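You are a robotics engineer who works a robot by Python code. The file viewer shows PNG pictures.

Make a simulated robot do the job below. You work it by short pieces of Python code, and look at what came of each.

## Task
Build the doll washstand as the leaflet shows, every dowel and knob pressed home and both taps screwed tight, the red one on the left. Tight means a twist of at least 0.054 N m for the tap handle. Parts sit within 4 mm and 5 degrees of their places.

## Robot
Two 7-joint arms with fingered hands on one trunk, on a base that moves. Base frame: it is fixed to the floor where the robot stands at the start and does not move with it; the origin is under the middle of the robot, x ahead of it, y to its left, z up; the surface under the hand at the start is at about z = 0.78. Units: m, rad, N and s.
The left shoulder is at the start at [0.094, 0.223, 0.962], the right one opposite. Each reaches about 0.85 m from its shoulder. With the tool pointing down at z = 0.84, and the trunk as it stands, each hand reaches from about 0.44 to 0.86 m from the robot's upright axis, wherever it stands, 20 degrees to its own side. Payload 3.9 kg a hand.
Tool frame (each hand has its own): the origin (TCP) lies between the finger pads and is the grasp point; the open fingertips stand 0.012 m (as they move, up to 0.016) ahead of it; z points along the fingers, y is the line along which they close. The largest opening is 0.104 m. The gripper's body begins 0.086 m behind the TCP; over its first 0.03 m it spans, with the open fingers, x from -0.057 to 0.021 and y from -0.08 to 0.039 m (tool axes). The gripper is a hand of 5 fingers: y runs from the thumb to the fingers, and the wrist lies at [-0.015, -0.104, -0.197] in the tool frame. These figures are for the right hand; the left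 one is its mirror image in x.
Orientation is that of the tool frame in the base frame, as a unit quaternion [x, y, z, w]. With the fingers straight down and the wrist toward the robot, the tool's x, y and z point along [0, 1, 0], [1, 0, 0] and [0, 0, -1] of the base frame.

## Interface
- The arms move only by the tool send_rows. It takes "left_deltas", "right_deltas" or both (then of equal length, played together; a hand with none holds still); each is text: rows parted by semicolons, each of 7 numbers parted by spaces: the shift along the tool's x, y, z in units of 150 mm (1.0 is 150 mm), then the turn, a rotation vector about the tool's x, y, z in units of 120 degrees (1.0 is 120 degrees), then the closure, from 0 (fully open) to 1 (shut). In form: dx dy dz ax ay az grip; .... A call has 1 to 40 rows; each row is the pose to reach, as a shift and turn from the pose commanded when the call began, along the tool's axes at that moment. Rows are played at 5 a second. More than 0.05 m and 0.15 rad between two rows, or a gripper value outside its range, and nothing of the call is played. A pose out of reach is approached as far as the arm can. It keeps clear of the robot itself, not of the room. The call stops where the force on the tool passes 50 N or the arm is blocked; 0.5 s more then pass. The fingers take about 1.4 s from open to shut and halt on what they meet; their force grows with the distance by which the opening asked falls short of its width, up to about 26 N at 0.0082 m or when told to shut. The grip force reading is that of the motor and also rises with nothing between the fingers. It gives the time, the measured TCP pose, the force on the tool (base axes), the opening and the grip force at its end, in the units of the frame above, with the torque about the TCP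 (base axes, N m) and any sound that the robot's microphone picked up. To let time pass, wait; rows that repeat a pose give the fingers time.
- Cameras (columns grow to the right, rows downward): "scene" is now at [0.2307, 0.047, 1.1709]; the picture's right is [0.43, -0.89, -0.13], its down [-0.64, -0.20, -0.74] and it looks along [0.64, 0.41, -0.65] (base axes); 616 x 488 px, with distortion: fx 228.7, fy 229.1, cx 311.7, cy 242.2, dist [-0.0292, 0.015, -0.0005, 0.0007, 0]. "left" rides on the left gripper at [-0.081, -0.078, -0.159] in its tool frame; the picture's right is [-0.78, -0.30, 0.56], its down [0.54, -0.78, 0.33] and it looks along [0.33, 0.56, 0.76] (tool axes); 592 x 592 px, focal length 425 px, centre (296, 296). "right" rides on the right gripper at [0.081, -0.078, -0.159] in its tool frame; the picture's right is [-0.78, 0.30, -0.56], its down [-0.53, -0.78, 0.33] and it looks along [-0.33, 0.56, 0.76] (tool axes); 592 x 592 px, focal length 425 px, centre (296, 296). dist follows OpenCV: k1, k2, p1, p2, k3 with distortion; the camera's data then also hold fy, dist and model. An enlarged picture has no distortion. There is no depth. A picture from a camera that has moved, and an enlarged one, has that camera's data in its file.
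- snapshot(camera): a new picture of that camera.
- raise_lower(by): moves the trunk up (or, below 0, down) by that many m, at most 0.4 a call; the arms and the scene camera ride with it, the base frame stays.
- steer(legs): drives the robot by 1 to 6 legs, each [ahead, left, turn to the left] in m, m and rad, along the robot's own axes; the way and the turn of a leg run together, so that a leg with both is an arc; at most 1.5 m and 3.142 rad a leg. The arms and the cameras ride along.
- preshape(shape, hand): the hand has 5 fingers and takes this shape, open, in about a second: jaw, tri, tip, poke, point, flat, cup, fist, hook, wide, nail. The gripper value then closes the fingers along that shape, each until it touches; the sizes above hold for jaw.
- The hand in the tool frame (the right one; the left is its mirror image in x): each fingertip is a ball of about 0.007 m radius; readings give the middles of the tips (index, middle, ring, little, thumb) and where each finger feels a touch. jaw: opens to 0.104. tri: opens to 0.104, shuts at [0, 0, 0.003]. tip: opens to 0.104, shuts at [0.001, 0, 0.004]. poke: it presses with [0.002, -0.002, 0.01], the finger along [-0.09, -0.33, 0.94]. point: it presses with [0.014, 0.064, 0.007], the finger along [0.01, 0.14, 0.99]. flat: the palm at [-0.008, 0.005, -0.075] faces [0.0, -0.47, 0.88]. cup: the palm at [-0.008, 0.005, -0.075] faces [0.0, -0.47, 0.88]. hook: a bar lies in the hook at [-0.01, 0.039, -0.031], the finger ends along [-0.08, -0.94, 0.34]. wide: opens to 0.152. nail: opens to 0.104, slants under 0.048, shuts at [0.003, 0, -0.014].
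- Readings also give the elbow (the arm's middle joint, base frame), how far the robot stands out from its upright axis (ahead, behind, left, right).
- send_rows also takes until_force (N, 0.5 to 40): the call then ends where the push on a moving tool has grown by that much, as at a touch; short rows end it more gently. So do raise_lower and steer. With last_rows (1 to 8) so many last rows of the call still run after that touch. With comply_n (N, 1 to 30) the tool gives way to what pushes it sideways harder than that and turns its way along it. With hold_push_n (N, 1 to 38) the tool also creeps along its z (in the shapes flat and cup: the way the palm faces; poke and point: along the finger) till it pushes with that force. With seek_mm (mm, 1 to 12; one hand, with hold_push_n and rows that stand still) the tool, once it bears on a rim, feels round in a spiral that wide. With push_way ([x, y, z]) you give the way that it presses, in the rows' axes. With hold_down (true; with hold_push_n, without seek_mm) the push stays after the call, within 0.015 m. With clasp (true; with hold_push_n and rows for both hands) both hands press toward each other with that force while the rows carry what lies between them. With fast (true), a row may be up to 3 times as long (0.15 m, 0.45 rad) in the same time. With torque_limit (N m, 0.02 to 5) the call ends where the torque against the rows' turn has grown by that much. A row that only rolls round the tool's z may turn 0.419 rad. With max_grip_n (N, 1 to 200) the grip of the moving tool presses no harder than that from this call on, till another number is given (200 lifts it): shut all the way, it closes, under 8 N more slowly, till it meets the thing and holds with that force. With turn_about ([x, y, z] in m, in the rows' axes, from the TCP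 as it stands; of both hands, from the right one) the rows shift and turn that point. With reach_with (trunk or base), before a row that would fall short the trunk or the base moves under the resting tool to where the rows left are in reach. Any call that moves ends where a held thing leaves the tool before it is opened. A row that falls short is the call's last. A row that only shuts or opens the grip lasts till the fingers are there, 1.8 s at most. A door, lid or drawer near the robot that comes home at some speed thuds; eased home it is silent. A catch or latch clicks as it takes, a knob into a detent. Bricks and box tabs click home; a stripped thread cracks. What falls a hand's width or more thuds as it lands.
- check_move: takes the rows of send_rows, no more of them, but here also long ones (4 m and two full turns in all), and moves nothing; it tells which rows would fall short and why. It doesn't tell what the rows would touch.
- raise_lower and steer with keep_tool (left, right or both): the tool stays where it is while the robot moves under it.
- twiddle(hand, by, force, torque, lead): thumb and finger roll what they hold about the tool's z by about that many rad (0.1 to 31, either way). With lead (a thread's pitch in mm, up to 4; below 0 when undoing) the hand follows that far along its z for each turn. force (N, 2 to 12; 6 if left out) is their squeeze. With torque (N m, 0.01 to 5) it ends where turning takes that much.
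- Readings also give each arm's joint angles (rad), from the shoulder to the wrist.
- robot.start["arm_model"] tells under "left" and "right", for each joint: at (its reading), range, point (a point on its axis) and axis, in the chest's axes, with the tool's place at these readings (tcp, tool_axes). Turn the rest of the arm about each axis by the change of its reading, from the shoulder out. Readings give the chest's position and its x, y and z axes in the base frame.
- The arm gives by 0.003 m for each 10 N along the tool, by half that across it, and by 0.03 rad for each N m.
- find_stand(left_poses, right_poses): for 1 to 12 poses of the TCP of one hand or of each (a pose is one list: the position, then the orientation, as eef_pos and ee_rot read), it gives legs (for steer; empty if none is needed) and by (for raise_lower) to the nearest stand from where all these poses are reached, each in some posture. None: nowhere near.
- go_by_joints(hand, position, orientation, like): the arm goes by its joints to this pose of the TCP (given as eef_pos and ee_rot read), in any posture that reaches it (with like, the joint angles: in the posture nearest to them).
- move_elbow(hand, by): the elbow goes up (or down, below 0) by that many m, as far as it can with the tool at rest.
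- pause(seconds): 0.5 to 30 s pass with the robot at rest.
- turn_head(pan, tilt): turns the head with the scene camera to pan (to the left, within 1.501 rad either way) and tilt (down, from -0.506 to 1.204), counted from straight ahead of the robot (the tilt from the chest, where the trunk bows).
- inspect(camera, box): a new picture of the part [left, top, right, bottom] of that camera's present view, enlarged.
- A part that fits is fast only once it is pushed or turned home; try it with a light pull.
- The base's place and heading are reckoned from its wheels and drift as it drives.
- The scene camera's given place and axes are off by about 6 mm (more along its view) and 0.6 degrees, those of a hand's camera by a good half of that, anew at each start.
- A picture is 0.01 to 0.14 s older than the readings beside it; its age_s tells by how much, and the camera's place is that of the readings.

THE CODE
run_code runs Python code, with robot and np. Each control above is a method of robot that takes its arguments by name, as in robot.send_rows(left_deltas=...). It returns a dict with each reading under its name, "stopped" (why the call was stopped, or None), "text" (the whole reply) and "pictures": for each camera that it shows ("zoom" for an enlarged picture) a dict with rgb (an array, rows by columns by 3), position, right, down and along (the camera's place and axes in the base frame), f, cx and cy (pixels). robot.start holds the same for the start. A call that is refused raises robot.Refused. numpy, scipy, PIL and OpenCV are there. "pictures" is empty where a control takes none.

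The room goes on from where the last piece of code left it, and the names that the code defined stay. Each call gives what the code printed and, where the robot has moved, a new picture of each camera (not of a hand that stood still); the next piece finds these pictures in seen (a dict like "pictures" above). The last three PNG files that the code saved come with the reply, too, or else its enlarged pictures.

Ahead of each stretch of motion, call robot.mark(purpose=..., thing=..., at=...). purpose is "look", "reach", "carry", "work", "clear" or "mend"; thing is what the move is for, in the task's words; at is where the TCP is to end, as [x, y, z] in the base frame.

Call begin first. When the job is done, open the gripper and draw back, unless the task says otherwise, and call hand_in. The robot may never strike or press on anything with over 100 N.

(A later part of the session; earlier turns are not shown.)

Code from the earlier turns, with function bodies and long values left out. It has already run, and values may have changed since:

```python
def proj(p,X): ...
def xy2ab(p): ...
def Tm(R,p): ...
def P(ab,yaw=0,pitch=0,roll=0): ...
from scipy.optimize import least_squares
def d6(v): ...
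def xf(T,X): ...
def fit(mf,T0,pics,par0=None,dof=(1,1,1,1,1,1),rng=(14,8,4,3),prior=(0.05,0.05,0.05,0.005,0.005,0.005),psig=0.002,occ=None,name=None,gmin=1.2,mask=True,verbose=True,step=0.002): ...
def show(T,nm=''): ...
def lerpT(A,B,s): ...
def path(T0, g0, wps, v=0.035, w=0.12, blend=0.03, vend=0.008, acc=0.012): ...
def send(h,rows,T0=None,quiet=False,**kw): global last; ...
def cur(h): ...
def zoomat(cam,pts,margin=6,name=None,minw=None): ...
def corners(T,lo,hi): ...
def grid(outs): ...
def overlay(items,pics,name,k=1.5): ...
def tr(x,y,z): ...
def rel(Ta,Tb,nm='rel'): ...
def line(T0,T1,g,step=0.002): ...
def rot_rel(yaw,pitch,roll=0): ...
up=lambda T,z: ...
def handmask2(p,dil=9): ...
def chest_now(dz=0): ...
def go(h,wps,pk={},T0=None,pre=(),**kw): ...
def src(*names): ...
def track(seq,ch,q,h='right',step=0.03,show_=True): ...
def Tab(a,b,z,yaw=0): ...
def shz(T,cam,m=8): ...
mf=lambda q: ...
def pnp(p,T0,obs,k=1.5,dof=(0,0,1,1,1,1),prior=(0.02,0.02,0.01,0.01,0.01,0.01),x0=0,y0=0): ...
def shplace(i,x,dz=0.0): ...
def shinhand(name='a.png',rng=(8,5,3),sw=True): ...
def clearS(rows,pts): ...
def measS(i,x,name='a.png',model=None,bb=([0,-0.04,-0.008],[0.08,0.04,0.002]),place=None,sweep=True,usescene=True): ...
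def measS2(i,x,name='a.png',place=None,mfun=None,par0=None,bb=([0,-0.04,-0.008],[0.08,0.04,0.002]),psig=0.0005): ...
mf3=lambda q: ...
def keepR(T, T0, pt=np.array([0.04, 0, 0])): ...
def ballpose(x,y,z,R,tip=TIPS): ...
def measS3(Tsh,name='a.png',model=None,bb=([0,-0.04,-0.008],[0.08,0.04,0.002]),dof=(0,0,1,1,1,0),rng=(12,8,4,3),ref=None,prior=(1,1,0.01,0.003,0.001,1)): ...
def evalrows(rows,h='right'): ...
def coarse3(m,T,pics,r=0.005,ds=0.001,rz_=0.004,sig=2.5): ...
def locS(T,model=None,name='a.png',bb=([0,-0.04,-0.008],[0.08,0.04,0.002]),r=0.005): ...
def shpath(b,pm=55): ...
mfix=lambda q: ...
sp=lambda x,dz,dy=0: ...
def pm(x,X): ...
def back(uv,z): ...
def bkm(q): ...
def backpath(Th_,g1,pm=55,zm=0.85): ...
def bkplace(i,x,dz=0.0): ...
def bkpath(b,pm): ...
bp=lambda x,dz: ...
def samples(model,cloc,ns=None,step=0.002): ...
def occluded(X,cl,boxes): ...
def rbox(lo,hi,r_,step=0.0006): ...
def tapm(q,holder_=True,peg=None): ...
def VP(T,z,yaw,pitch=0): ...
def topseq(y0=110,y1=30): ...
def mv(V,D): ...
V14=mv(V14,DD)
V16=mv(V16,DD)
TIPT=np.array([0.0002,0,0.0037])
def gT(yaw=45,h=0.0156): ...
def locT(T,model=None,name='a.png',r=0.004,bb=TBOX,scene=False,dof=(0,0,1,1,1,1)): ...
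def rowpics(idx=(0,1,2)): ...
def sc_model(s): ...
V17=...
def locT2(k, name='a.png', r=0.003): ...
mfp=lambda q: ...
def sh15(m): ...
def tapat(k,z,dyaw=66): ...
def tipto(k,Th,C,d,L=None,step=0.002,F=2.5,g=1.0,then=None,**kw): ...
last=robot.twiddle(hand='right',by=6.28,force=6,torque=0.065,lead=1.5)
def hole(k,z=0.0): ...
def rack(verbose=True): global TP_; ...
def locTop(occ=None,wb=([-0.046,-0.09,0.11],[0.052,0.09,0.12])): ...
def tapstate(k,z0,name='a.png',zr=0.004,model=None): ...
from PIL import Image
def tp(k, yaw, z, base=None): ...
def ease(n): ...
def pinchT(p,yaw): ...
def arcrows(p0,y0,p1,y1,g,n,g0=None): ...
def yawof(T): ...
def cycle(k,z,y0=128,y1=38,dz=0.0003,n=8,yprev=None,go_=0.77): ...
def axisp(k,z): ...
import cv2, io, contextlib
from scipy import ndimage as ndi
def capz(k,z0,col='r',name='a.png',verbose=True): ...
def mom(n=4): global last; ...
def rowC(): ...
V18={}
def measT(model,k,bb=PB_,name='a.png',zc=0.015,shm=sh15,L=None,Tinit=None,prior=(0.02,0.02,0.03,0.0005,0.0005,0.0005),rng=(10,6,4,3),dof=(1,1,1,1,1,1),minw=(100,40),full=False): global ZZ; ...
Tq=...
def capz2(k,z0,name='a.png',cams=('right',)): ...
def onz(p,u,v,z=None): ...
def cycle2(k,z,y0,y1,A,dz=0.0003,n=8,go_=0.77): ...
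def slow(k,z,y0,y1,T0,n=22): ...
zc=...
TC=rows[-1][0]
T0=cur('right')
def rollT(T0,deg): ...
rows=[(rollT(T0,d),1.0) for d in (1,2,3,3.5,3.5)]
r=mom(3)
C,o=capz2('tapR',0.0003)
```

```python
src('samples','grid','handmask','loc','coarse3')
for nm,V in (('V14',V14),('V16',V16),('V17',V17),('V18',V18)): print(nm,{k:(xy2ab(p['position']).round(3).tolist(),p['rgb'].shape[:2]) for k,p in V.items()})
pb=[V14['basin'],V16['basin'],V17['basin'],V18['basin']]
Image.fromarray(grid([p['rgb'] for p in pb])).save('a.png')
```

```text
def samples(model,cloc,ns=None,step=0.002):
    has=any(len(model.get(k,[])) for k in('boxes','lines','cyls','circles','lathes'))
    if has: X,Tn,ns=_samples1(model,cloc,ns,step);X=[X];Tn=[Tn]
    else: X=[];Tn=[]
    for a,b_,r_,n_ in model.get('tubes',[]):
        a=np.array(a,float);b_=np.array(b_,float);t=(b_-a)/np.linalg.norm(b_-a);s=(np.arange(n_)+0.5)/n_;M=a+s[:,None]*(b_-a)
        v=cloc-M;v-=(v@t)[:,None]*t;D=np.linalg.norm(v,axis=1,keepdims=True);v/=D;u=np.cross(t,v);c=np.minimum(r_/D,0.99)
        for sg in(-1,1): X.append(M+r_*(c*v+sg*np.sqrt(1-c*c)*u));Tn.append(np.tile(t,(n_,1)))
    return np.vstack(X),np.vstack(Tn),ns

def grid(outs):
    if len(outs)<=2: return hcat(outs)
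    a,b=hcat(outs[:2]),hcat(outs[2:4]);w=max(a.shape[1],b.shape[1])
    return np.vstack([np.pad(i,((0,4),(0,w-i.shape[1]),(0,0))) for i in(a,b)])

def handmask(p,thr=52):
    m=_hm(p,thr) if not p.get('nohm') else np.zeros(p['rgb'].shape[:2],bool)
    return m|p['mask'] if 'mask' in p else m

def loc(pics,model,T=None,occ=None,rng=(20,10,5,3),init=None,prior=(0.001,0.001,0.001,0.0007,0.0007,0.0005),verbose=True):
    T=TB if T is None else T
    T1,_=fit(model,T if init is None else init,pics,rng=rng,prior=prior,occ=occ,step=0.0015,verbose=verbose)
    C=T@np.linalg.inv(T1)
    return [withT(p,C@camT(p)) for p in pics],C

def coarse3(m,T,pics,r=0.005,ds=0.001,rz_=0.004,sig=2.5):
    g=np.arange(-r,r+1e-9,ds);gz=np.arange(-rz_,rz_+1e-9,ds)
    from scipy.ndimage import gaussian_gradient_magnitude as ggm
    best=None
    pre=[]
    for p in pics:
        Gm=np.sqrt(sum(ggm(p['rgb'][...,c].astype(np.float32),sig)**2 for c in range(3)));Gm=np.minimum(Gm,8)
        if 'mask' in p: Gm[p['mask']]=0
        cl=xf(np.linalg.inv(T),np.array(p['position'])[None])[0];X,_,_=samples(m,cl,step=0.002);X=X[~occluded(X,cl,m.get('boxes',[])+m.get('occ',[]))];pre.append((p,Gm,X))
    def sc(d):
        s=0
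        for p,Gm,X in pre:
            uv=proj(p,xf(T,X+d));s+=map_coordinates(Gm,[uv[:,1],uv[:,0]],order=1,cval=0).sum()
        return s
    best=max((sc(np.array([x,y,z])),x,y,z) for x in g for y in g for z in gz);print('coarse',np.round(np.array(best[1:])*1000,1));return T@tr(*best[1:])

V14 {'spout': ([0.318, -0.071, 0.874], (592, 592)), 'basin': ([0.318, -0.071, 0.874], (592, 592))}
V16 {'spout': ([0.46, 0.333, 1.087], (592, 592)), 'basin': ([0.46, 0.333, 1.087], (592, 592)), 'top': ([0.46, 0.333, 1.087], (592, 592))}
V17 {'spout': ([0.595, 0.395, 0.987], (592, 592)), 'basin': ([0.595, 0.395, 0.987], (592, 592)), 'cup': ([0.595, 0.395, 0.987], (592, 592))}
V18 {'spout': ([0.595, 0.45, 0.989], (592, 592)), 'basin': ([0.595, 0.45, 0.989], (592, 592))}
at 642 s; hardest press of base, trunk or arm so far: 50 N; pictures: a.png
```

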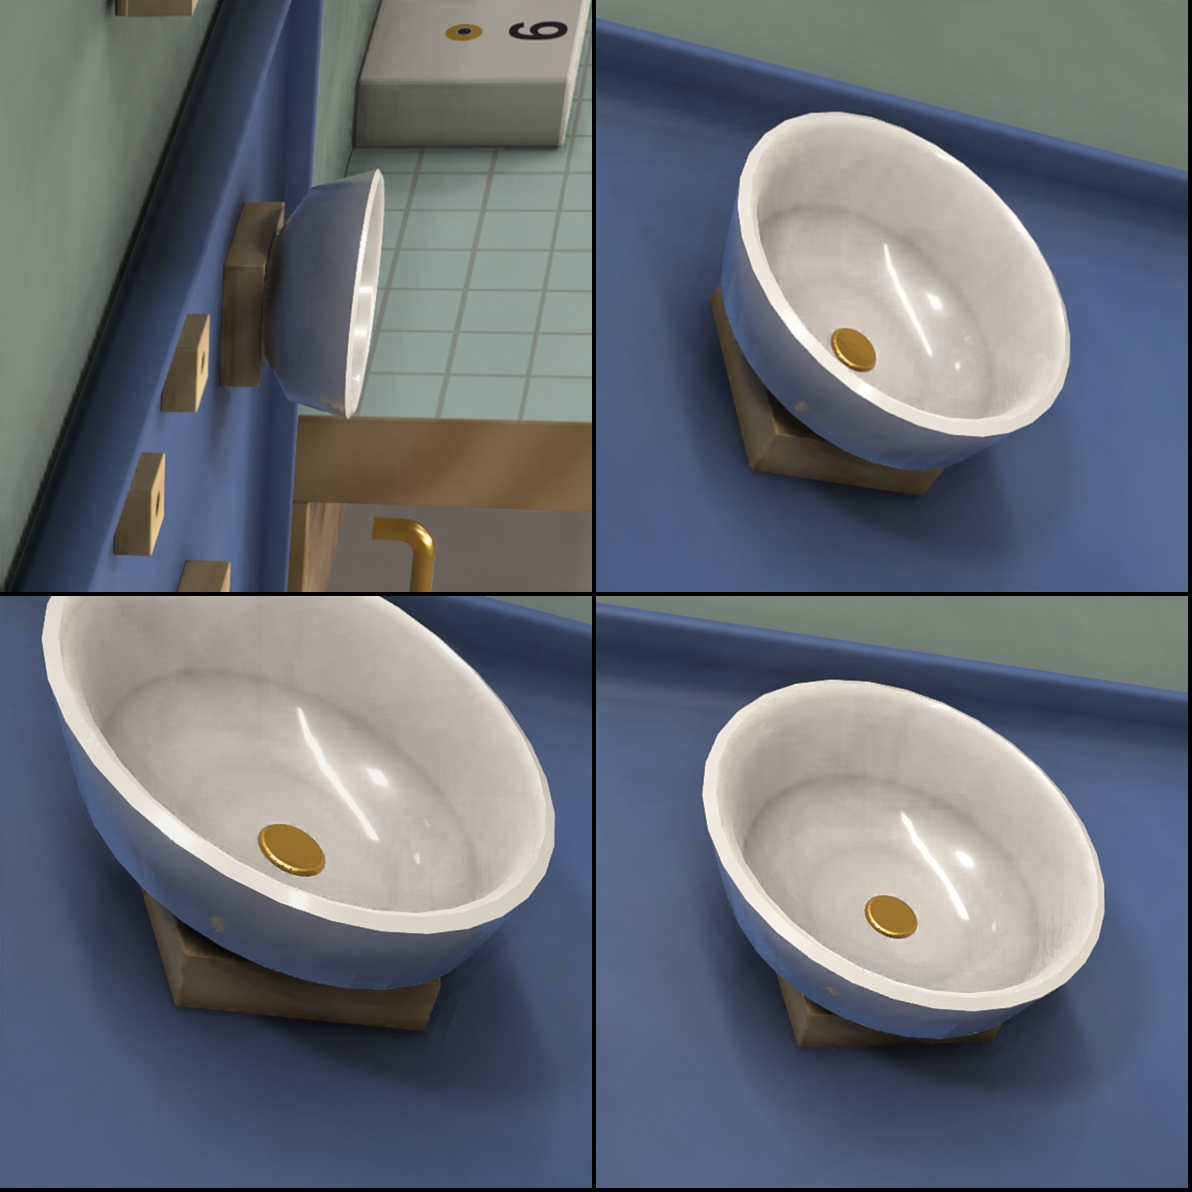

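```python
def basinM(par,holder=False):
    R,H,r1,h1,r0,Ri,hd=par[:7]
    prof=[(r0,0),(r1,h1),(R,H)]
    m=dict(lathes=[dict(prof=np.array(prof),rings=[0,1],sil=[1],org=np.zeros(3))],circles=[([0,0,H],[0,0,1],R),([0,0,H],[0,0,1],Ri),([0,0,hd],[0,0,1],0.0034)],occ=[])
    return m
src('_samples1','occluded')
z=V18['basin'];zs_=V14['basin']
def rimpts(p,thr=None):
    im=p['rgb'].astype(float);m=(im[...,0]>0.85*im[...,2])&(im[...,0]>140);m=ndi.binary_fill_holes(ndi.binary_opening(m,iterations=1));lab,n=ndi.label(m);i=np.argmax(ndi.sum(m,lab,range(1,n+1)))+1
    c=max(cv2.findContours((lab==i).astype(np.uint8),cv2.RETR_EXTERNAL,cv2.CHAIN_APPROX_NONE)[0],key=len)[:,0].astype(float);c=c[(c.min(1)>2)&(c[:,0]<im.shape[1]-3)&(c[:,1]<im.shape[0]-3)];return c[::6]
def drain(p):
    im=p['rgb'].astype(float);m=(im[...,0]>1.8*im[...,2])&(im[...,0]>90);m=ndi.binary_fill_holes(ndi.binary_closing(m,iterations=2));lab,n=ndi.label(m);i=np.argmax(ndi.sum(m,lab,range(1,n+1)))+1;cy,cx=ndi.center_of_mass(lab==i);return cx,cy
for zz in (0.810,0.812,0.814,0.816):
  for nm,p in (('16',V16['basin']),('17',V17['basin']),('18',V18['basin'])):
    Pw=np.array([xy2ab(onz(p,u,v,zz)) for u,v in rimpts(p)])[:,:2]
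    s=least_squares(lambda x:np.hypot(Pw[:,0]-x[0],Pw[:,1]-x[1])-x[2],[0.672,0.576,0.026],loss='soft_l1',f_scale=0.0003);print(zz,nm,s.x.round(4),np.std(s.fun).round(5))
for zz in (0.796,0.798,0.80):
  print(zz,[xy2ab(onz(p,*drain(p),zz)).round(4) for p in (V16['basin'],V17['basin'],V18['basin'])])
```

```text
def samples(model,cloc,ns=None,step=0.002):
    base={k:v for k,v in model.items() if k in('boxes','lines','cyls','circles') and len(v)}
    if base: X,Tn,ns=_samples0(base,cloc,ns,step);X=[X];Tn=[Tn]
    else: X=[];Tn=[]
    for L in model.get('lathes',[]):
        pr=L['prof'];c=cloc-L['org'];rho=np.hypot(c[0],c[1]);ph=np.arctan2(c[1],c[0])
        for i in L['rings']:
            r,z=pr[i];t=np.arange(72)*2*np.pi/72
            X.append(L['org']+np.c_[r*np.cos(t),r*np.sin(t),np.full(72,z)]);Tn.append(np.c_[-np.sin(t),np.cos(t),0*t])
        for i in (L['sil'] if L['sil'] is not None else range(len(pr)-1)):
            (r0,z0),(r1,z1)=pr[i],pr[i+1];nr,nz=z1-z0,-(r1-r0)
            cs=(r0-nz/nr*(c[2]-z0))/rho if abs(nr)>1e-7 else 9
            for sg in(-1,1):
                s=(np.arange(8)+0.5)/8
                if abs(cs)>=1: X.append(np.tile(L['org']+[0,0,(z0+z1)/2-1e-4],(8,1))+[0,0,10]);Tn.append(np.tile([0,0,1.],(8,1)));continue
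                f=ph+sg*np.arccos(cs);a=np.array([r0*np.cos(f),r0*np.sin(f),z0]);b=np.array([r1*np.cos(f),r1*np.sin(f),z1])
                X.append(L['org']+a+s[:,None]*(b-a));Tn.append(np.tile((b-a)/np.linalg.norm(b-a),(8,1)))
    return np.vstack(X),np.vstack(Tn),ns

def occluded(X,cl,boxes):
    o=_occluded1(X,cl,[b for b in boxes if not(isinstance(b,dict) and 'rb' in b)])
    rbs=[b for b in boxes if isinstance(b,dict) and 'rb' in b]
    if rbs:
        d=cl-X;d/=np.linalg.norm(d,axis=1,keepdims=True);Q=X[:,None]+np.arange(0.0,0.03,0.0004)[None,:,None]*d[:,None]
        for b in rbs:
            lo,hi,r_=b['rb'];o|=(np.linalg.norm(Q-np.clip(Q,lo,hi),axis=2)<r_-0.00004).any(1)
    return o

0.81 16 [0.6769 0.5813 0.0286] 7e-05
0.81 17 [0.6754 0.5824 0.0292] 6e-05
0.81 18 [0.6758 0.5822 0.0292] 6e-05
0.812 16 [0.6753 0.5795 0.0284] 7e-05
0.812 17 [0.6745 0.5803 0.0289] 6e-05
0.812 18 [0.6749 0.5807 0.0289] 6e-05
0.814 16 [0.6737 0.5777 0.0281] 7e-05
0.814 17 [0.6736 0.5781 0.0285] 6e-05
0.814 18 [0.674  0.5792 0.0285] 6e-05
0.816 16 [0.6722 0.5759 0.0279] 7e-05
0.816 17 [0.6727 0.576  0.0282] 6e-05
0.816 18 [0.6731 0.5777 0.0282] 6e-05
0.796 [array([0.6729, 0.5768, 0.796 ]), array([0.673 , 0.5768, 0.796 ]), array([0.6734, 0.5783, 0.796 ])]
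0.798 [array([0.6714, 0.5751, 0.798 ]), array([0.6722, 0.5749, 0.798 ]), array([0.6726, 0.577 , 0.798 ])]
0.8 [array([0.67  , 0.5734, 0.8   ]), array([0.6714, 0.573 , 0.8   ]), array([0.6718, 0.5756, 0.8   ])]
at 642 s; hardest press of base, trunk or arm so far: 50 N; pictures: none, as the robot has not moved
```

```python
TBas=Tab(0.6732,0.5778,0.7952,-0.8)
p18=V18['basin']
def basinM(par):
    R,H,r1,h1,r0,Ri,hd=par[:7]
    prof=np.array([(r0,0),(r1,h1),(R,H)])
    return dict(lathes=[dict(prof=prof,rings=[0,1],sil=[0,1],org=np.zeros(3))],circles=[([0,0,H],[0,0,1],R),([0,0,H],[0,0,1],Ri)],occ=[dict(prof=prof,org=np.zeros(3))])
par=[0.0282,0.0205,0.0248,0.0065,0.014,0.0262,0.002]
ps=dict(V14['basin']);ps['nohm']=True
Ts=coarse3(basinM(par),TBas,[ps],r=0.008,ds=0.001,rz_=0.006)
Ts,par1=fit(basinM,Ts,[ps],par0=par,dof=(0,0,0,1,1,1),rng=(10,6,3),step=0.001,psig=np.array([0.00005,0.002,0.002,0.002,0.002,0.0001,0.001]),prior=(1,1,1,0.002,0.002,0.002));show(Ts)
p18=dict(p18);p18['nohm']=True
T2,par2=fit(basinM,TBas@tr(0,0,0.0205-par1[1]),[p18],par0=par1,dof=(0,0,0,1,1,0),rng=(10,6,3),step=0.001,psig=np.array([0.001,0.00005,0.001,0.00005,0.0001,0.001,0.001]));show(T2)
overlay([(Ts,basinM(par1))],[ps],'a.png',k=1.5);overlay([(T2,basinM(par2))],[p18],'b.png',k=1.5)
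```

```text
coarse [-2. -6.  0.]
fit n [306] med [0.62] moved [ 0.   0.   0.   0.1 -0.2 -1. ] sd [0.   0.   0.   0.94 1.76 0.29] par [28.12 21.03 23.91  5.78 14.74 26.75  2.  ]
 ab [0.6712 0.5717 0.7942] rpy [ 0.   0.  -0.8]
fit n [242] med [0.34] moved [ 0.   0.   0.   0.1  0.2 -0. ] sd [0.   0.   0.   0.03 0.05 0.  ] par [28.32 21.01 24.26  5.79 14.74 26.75  2.  ]
 ab [0.6733 0.578  0.7947] rpy [ 0.   0.  -0.8]
at 642 s; hardest press of base, trunk or arm so far: 50 N; pictures: a.png, b.png
```

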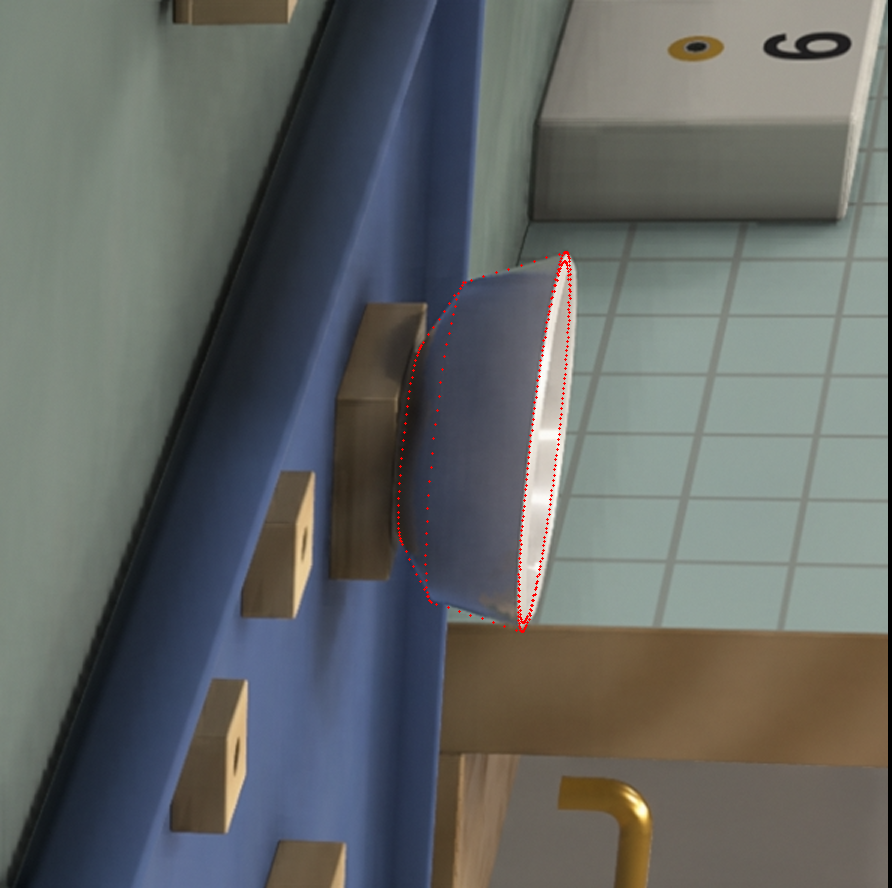

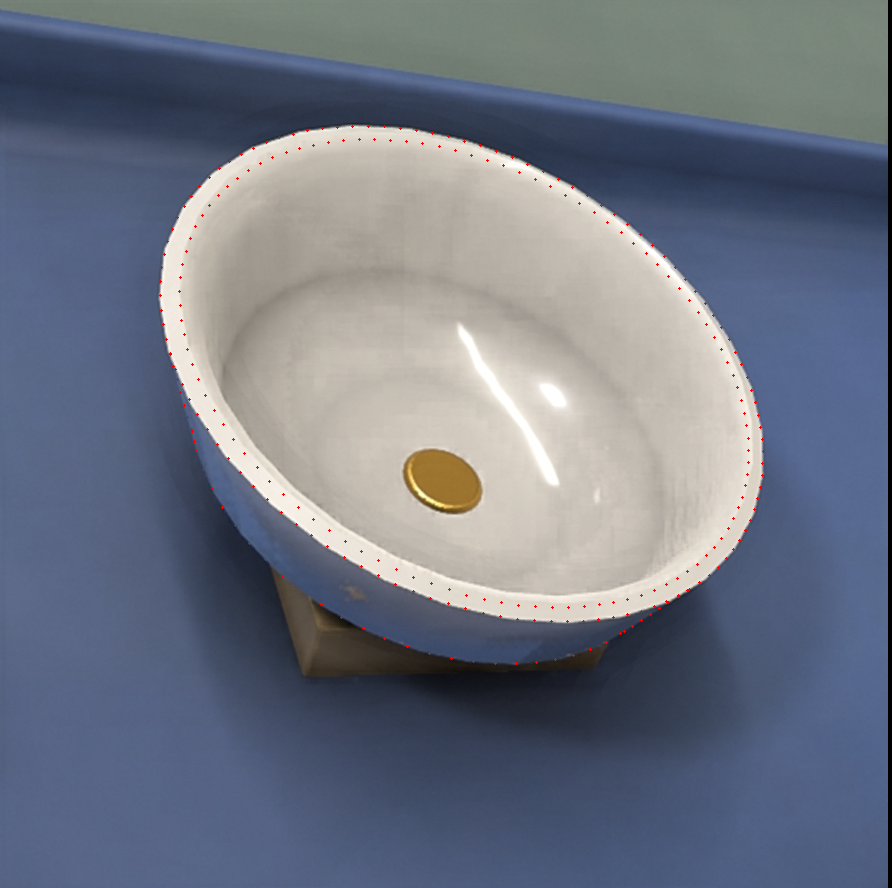

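```python
BPAR=par2.copy();BPAR[5]=0.0266;BAS=basinM(BPAR);TBas=T2
ch=chest_now();q=np.array(last['right_joint angles'])
for yaw in (90,75,60,45):
    print('yaw',yaw)
    track([('up',P([0.52,0.475,0.968],105)),('mid',P([0.60,0.53,0.96],(105+yaw)/2)),('hover',P([0.673,0.578,0.85],yaw)),('grasp',P([0.673,0.578,0.812],yaw)),('lift',P([0.66,0.57,0.9],yaw)),('over',P([0.55,0.52,0.98],90)),('place',P([0.473,0.4945,0.934],90))],ch,q)
```

```text
yaw 90
up       q [ 1.43  1.19 -1.52  1.57  2.02 -1.05 -0.93] m 0.84 j5 sv 0.105 elbow [0.4  0.12 1.19] 
mid      q [ 1.44  0.93 -1.51  1.14  2.03 -1.07 -0.97] m 0.83 j5 sv 0.088 elbow [0.42 0.21 1.18] 
hover    q [ 1.28  0.44 -1.42  0.22  2.15 -1.1  -1.36] m 0.19 j4 sv 0.016 elbow [0.39 0.4  1.13] err 0.012
grasp    q [ 1.21  0.43 -1.37  0.22  2.15 -1.05 -1.4 ] m -0.06 j4 sv 0.010 elbow [0.39 0.4  1.11] err 0.026
lift     q [ 1.41  0.19 -1.37 -0.32  2.13 -1.31 -1.57] m -0.36 j4 sv 0.010 elbow [0.38 0.44 1.16] 
over     q [ 1.61 -0.22 -1.4  -1.26  2.1  -1.65 -1.95] m -1.30 j4 sv 0.075 elbow [0.29 0.54 1.23] 
place    q [ 1.53 -0.37 -1.34 -1.6   2.16 -1.69 -2.17] m -1.63 j4 sv 0.136 elbow [0.25 0.56 1.2 ] 
yaw 75
up       q [ 1.43  1.19 -1.52  1.57  2.02 -1.05 -0.93] m 0.84 j5 sv 0.105 elbow [0.4  0.12 1.19] 
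mid      q [ 1.45  0.97 -1.53  1.23  1.96 -0.98 -0.79] m 0.86 j5 sv 0.089 elbow [0.42 0.19 1.19] 
hover    q [ 1.27  0.59 -1.5   0.57  2.03 -0.83 -0.91] m 0.53 j4 sv 0.042 elbow [0.42 0.31 1.13] 
grasp    q [ 1.21  0.48 -1.44  0.35  2.09 -0.84 -1.08] m 0.31 j4 sv 0.022 elbow [0.4  0.34 1.11] 
lift     q [ 1.37  0.74 -1.57  0.86  1.95 -0.82 -0.71] m 0.57 j4 sv 0.044 elbow [0.43 0.27 1.16] 
over     q [ 1.52  1.09 -1.59  1.52  1.89 -0.93 -0.6 ] m 0.94 j5 sv 0.072 elbow [0.41 0.16 1.2 ] 
place    q [ 1.45  1.24 -1.68  1.85  1.7  -0.75 -0.39] m 0.66 j4 sv 0.081 elbow [0.39 0.11 1.2 ] 
yaw 60
up       q [ 1.43  1.19 -1.52  1.57  2.02 -1.05 -0.93] m 0.84 j5 sv 0.105 elbow [0.4  0.12 1.19] 
mid      q [ 1.46  1.   -1.56  1.31  1.87 -0.9  -0.59] m 0.88 j5 sv 0.087 elbow [0.42 0.18 1.19] 
hover    q [ 1.31  0.68 -1.63  0.81  1.8  -0.64 -0.37] m 0.78 j4 sv 0.052 elbow [0.42 0.28 1.14] 
grasp    q [ 1.23  0.62 -1.58  0.69  1.85 -0.6  -0.48] m 0.66 j4 sv 0.045 elbow [0.42 0.3  1.12] 
lift     q [ 1.43  0.79 -1.69  1.03  1.71 -0.68 -0.19] m 0.80 j4 sv 0.052 elbow [0.43 0.25 1.17] 
over     q [ 1.52  1.09 -1.59  1.52  1.89 -0.93 -0.6 ] m 0.89 j3 sv 0.069 elbow [0.41 0.16 1.2 ] 
place    q [ 1.45  1.24 -1.68  1.85  1.7  -0.75 -0.39] m 0.66 j4 sv 0.081 elbow [0.39 0.11 1.2 ] 
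yaw 45
up       q [ 1.43  1.19 -1.52  1.57  2.02 -1.05 -0.93] m 0.84 j5 sv 0.105 elbow [0.4  0.12 1.19] 
mid      q [ 1.48  1.02 -1.6   1.38  1.76 -0.83 -0.37] m 0.89 j5 sv 0.084 elbow [0.42 0.18 1.19] 
hover    q [ 1.36  0.7  -1.74  0.95  1.45 -0.58  0.26] m 0.82 j3 sv 0.051 elbow [0.43 0.28 1.15] 
grasp    q [ 1.28  0.65 -1.73  0.85  1.48 -0.52  0.2 ] m 0.82 j4 sv 0.044 elbow [0.42 0.29 1.13] 
lift     q [ 1.47  0.8  -1.77  1.15  1.38 -0.66  0.38] m 0.80 j3 sv 0.050 elbow [0.43 0.25 1.18] 
over     q [ 1.52  1.09 -1.6   1.52  1.89 -0.92 -0.6 ] m 0.81 j3 sv 0.065 elbow [0.41 0.16 1.2 ] 
place    q [ 1.46  1.24 -1.68  1.85  1.7  -0.75 -0.39] m 0.66 j4 sv 0.080 elbow [0.39 0.11 1.2 ]
at 642 s; hardest press of base, trunk or arm so far: 50 N; pictures: none, as the robot has not moved
```

```python
T0=cur('right')
TBLU=hole('tapR',0.0)@d6([0,0,np.radians(72),0,0,0])
BT=np.array([0.0015,0,0.0035])
def gB(yaw=65,h=0.0145): R=rot_rel(yaw,0);return Tm(R,np.array([0,0,h])-R@BT)
Th_=up(TBas@gB(),0.024)
pre=[(T0,0.77)]
wps=[(up(T0,0.034),0.72,0.015),(P([0.595,0.525,0.965],85),0.5,0.04),(up(Th_,0.04),0.3,0.035),(Th_,0.3,0.015)]
rows=pre+path(T0,0.77,wps);print(len(rows),evalrows(rows))
for T_,g in rows[::2]: print(xy2ab(T_[:3,3]),round(yawof(T_)),round(g,2))
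robot.mark(purpose='reach',thing='basin',at=[float(v) for v in (TBas@gB())[:3,3]])
r=go('right',wps,T0=T0,pre=pre);print(r['right_fingertips'])
def locB(name='a.png',Tp=None):
    Tp=TBas if Tp is None else Tp
    z=handmask2(zoomat('right',corners(Tp,[-0.03,-0.03,-0.008],[0.03,0.03,0.022]),minw=100),15)
    T=coarse3(BAS,Tp,[z],r=0.005,ds=0.0005,rz_=0)
    T,_=fit(BAS,T,[z],dof=(0,0,0,1,1,1),rng=(10,6,3),step=0.001,prior=(1,1,1,0.003,0.003,0.003));show(T,'basin');overlay([(T,BAS)],[z],name,k=1.3)
    print('pinch point',(xf(np.linalg.inv(T)@cur('right'),BT[None])*1000).round(2));return T
T=locB()
```

```text
15 (np.float64(0.6701793656013305), np.float64(1.1278626721711251), np.float64(0.1303770065004386), array([ 1.2631,  0.6362, -1.5597,  0.7051,  1.8915, -0.676 , -0.5801]))
[0.5137 0.4692 0.9358] 106 0.77
[0.5141 0.4695 0.9612] 106 0.73
[0.5349 0.4838 0.9686] 101 0.66
[0.5826 0.5165 0.965 ] 88 0.53
[0.6246 0.5444 0.9322] 77 0.43
[0.6622 0.5692 0.8895] 67 0.33
[0.6746 0.5773 0.8627] 64 0.3
[0.6746 0.5773 0.8367] 64 0.3
elbow z 1.19 1.19 1.19 1.19 1.18 1.16 1.14 1.13 1.13 | least margin 0.67 j4
t 646.8 stopped: None base [-0.1534, 0.4119, 0.927]
right pos [0.5131, 0.7253, 0.8372] ab [0.6766 0.5758 0.8372] q [0.1, 0.995, 0.0, 0.0] F [0.1, 0.7, 0.3] M [0.03, 0.01, -0.01] open 0.0739 gf 0.2 j [1.251, 0.641, -1.534, 0.705, 1.88, -0.679, -0.588]
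  > right joints allow a turn about the tool's z of: [0.0, -0.175]
  > hardest press of base, trunk or arm so far: 50 N
  > stops so far: 1
   rows 15 err mm [ 0.3 -0.9  1.9] mrad [-1. -2.  1.]
elbow [0.4189 0.2952 1.1281]
[[0.0002, 0.0432, 0.004], [-0.0095, -0.004, -0.0467], [-0.0251, -0.0075, -0.0549], [-0.0366, -0.0085, -0.062], [-0.0001, -0.044, 0.0035]]
coarse [-2.  -2.5  0. ]
fit n [245] med [0.36] moved [ 0.   0.   0.  -0.2 -0.1  0.8] sd [0.   0.   0.   0.05 0.02 0.09] par []
basin ab [0.671  0.5754 0.7955] rpy [ 0.   0.  -0.8]
pinch point [[ 2.54  1.68 39.56]]
at 647 s; hardest press of base, trunk or arm so far: 50 N; pictures: scene, right, a.png
```

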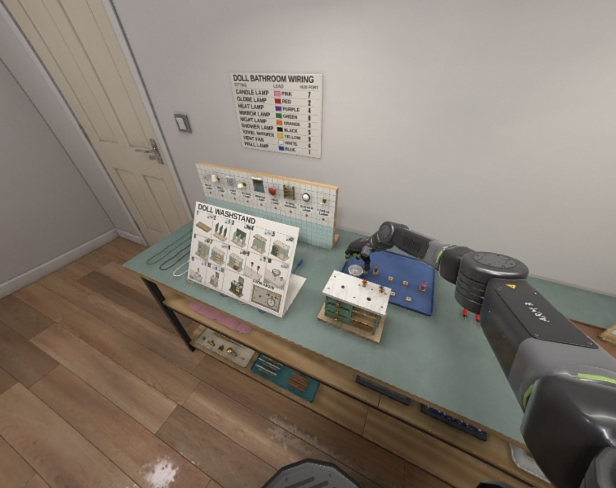

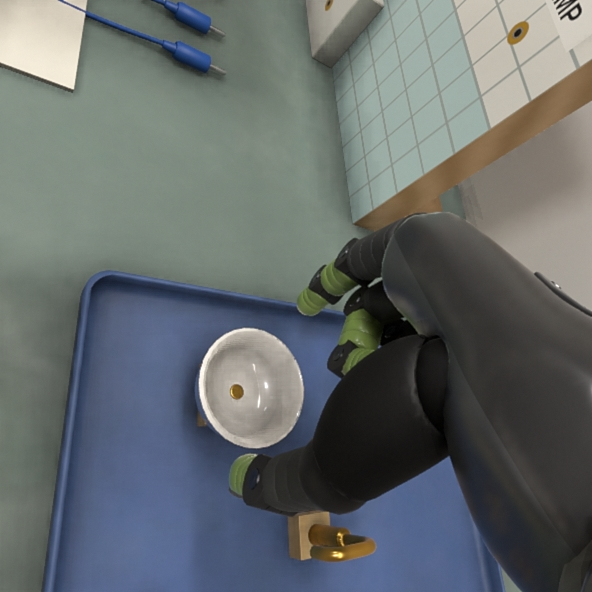

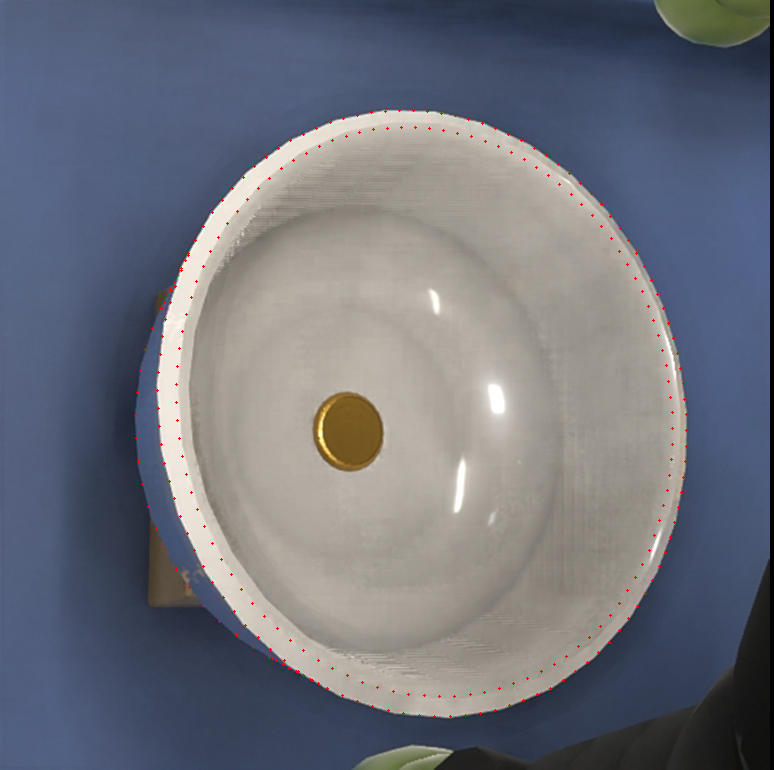

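```python
def basinM2(p2):
    m=basinM(BPAR);m['circles']=m['circles']+[([0,0,p2[0]],[0,0,1],p2[1])];m['occ']=[];m['lathes']=[];return m
z=handmask2(zoomat('right',corners(T,[-0.03,-0.03,-0.008],[0.03,0.03,0.022]),minw=100),15)
cx,cy=drain(z);zz=np.arange(-0.002,0.008,0.00002);pp=proj(z,xf(T,np.c_[0*zz,0*zz,zz]));d=np.hypot(pp[:,0]-cx,pp[:,1]-cy);print(zz[d.argmin()],d.min())
_,p2=fit(lambda p:dict(circles=[([0,0,p[0]],[0,0,1],p[1])]),T,[z],par0=[zz[d.argmin()],0.0036],dof=(0,0,0,0,0,0),rng=(5,3),step=0.0005)
DR=p2;BAS2=basinM2(p2)
BT=np.array([0.0003,-0.0002,0.0037])
T0=cur('right');T1=T@gB(65,0.0148)
rows=[(lerpT(T0,T1,s),0.3+0.04*s) for s in ease(5)]
r=send('right',rows,T0,until_force=2.5);print(r['right_fingertips'])
T=locB(Tp=T)
```

```text
0.0016200000000000095 0.06622239088196774
fit n [16] med [0.23] moved [0. 0. 0. 0. 0. 0.] sd [0. 0. 0. 0. 0. 0.] par [2.32 3.68]
t 648.5 stopped: None base [-0.1534, 0.4119, 0.927]
right pos [0.508, 0.7239, 0.8119] ab [0.6713 0.5757 0.8119] q [0.1, 0.995, 0.0, 0.0] F [0.6, -0.2, -0.4] M [0.02, 0.04, -0.01] open 0.0713 gf 0.1 j [1.199, 0.616, -1.508, 0.667, 1.887, -0.649, -0.628]
  > right joints allow a turn about the tool's z of: [0.0, -0.175]
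  > hardest press of base, trunk or arm so far: 50 N
  > stops so far: 1
[[0.0005, 0.0417, 0.0038], [-0.0095, -0.004, -0.0467], [-0.0251, -0.0069, -0.0561], [-0.0366, -0.0085, -0.062], [0.0, -0.0423, 0.0041]]
coarse [-0.  -1.5  0. ]
fit n [188] med [0.43] moved [ 0.   0.   0.   0.9  0.4 -2.2] sd [0.   0.   0.   0.06 0.04 0.13] par []
basin ab [0.6719 0.5743 0.7933] rpy [ 0.   0.  -0.8]
pinch point [[-1.85  0.3  14.74]]
at 648 s; hardest press of base, trunk or arm so far: 50 N; pictures: scene, right, a.png
```

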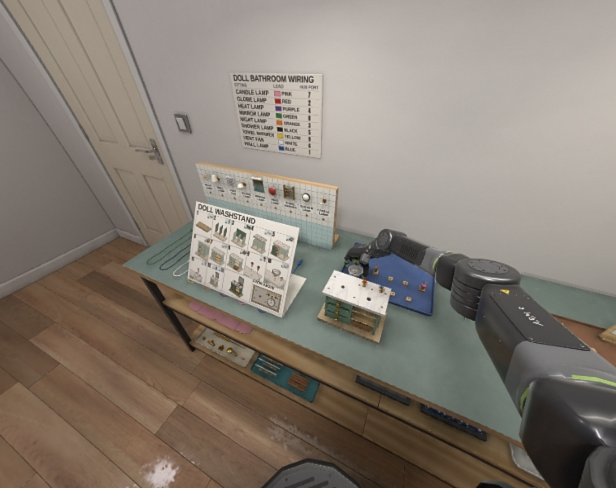

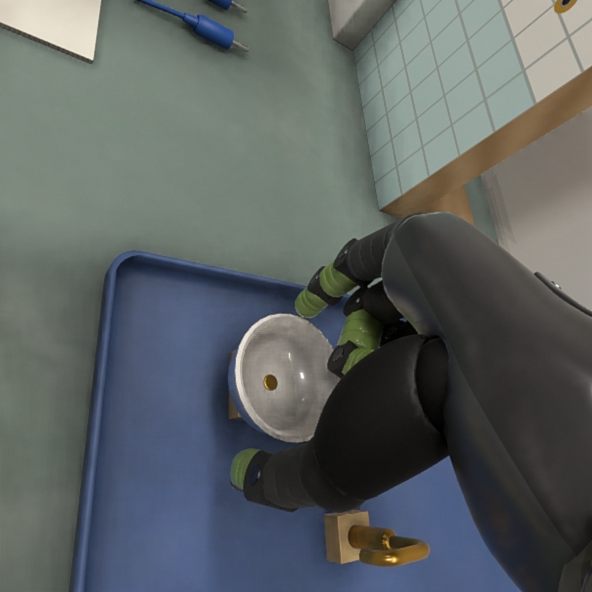

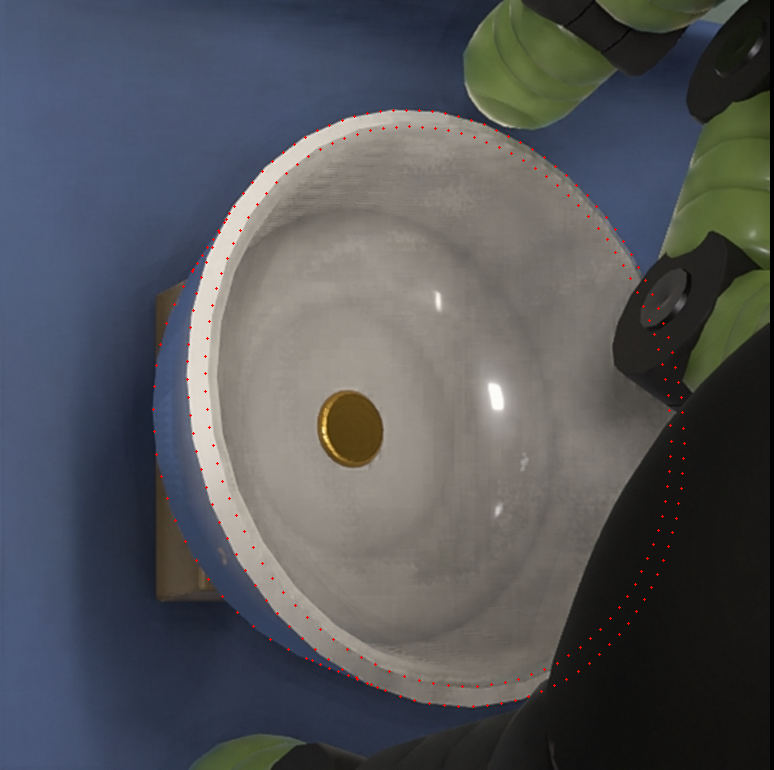

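```python
T0=cur('right');T1=T0.copy();T1[:3,3]+=T[:3,:3]@np.array([0.0013,-0.0003,-0.0005])
r=send('right',[(T1,.42),(T1,1),(T1,1)],T0,max_grip_n=8);print(r['right_fingertips'])
assert 0.045<r['right_opening']<0.06
T1c=cur('right');Tq=locB(Tp=T);G0=np.linalg.inv(T1c)@Tq
```

```text
t 650.7 stopped: None base [-0.1534, 0.4119, 0.927]
right pos [0.5096, 0.7238, 0.8112] ab [0.6728 0.5752 0.8112] q [0.1, 0.995, 0.0, 0.0] F [-0.3, -0.1, -0.1] M [0.01, 0.03, 0.01] open 0.0442 gf 8.0 j [1.199, 0.613, -1.503, 0.656, 1.89, -0.654, -0.639]
  > left_mean force: [-0.09, 0.0, -0.25]
  > right_mean force: [-0.1, -0.13, 0.43]
  > right_touch: [[-0.0002, 0.0238, 0.0035], -, -, -, [0.0006, -0.0261, 0.0018]]
  > right joints allow a turn about the tool's z of: [0.0, -0.175]
  > hardest press of base, trunk or arm so far: 50 N
  > stops so far: 1
[[0.0002, 0.0293, 0.0043], [-0.0087, -0.0035, -0.0542], [-0.0249, -0.0069, -0.0623], [-0.0364, -0.0081, -0.0678], [0.0001, -0.0314, 0.0032]]
Traceback (most recent call last):
  File "code311", line 3, in <module>
    assert 0.045<r['right_opening']<0.06
           ^^^^^^^^^^^^^^^^^^^^^^^^^^^^^
AssertionError
at 651 s; hardest press of base, trunk or arm so far: 50 N; pictures: scene, right
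```

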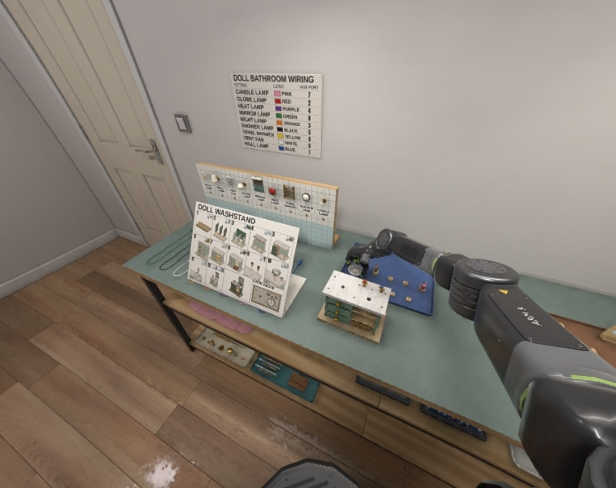

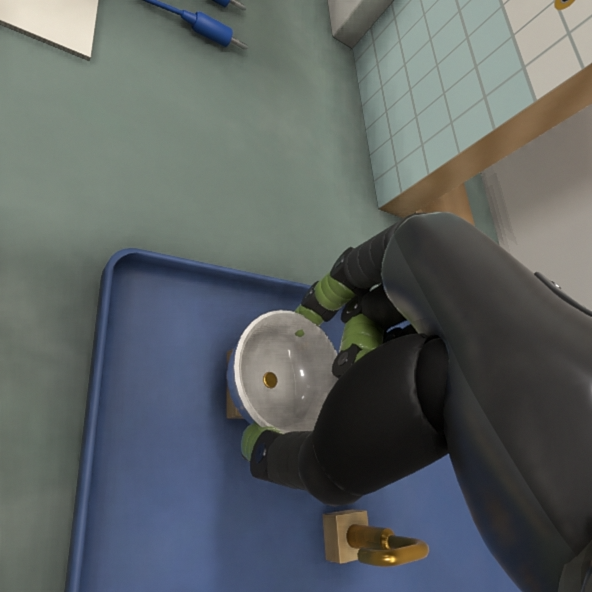

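```python
T1c=cur('right');Tq=locB(Tp=T,name='b.png');G0=np.linalg.inv(T1c)@Tq
robot.mark(purpose='carry',thing='basin',at=[float(v) for v in (hole('basin',0)@np.linalg.inv(G0))[:3,3]])
T2=up(T1,0.012);T3=up(T1,0.05)
r=send('right',line(T1,T2,1.0,0.004)+line(T2,T3,1.0,0.012),T1);print(r['right_fingertips'])
Tc=cur('right');BB_=([-0.03,-0.03,-0.011],[0.03,0.03,0.022])
z=handmask2(zoomat('right',corners(Tc@G0,*BB_),minw=100),15);z2=handmask2(zoomat('scene',corners(Tc@G0,*BB_),minw=40),5)
BAS2=dict(BAS);BAS2['circles']=BAS['circles']+[([0,0,0.0016],[0,0,1],0.00368)];BAS2['occ']=[];BAS2['lathes']=[]
Tt,_=fit(BAS2,Tc@G0,[z],dof=(1,1,0,1,1,1),rng=(10,6,4,3),step=0.0007,gmin=0.8,prior=(0.03,0.03,0.05,0.001,0.001,0.001))
Gp=np.linalg.inv(Tc)@Tt;rel(G0,Gp,'in hand');overlay([(Tt,BAS2)],[z,z2],'a.png',k=1.4)
```

```text
coarse [2. 2. 0.]
fit n [121] med [0.62] moved [ 0.   0.   0.  -2.6 -1.1  5. ] sd [0.   0.   0.   0.14 0.1  0.26] par []
basin ab [0.6714 0.5751 0.7983] rpy [ 0.   0.  -0.8]
pinch point [[0.96 0.2  9.64]]
t 652.7 stopped: None base [-0.1534, 0.4119, 0.927]
right pos [0.5094, 0.7246, 0.8613] ab [0.6728 0.576  0.8613] q [0.101, 0.995, -0.002, -0.001] F [0.1, -0.9, -0.5] M [0.0, 0.0, 0.0] open 0.0435 gf 8.0 j [1.304, 0.682, -1.578, 0.789, 1.855, -0.696, -0.508]
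  > right_touch: [[0.0002, 0.0235, 0.0028], -, -, -, [0.001, -0.0249, 0.0026]]
  > right joints allow a turn about the tool's z of: [0.175, -0.349]
  > hardest press of base, trunk or arm so far: 50 N
  > stops so far: 1
[[0.0002, 0.0293, 0.0043], [-0.009, -0.002, -0.0591], [-0.0242, -0.0055, -0.0647], [-0.0364, -0.006, -0.07], [0.0001, -0.0314, 0.0032]]
fit n [121] med [0.6] moved [10.5 -2.2 -0.   0.2  0.1 -0.3] sd [3.92 3.57 0.   0.27 0.17 0.37] par []
in hand mm [ 0.25  0.1  -0.27] deg [ 0.6  -0.13 -0.  ]
at 653 s; hardest press of base, trunk or arm so far: 50 N; pictures: scene, right, b.png, a.png
```

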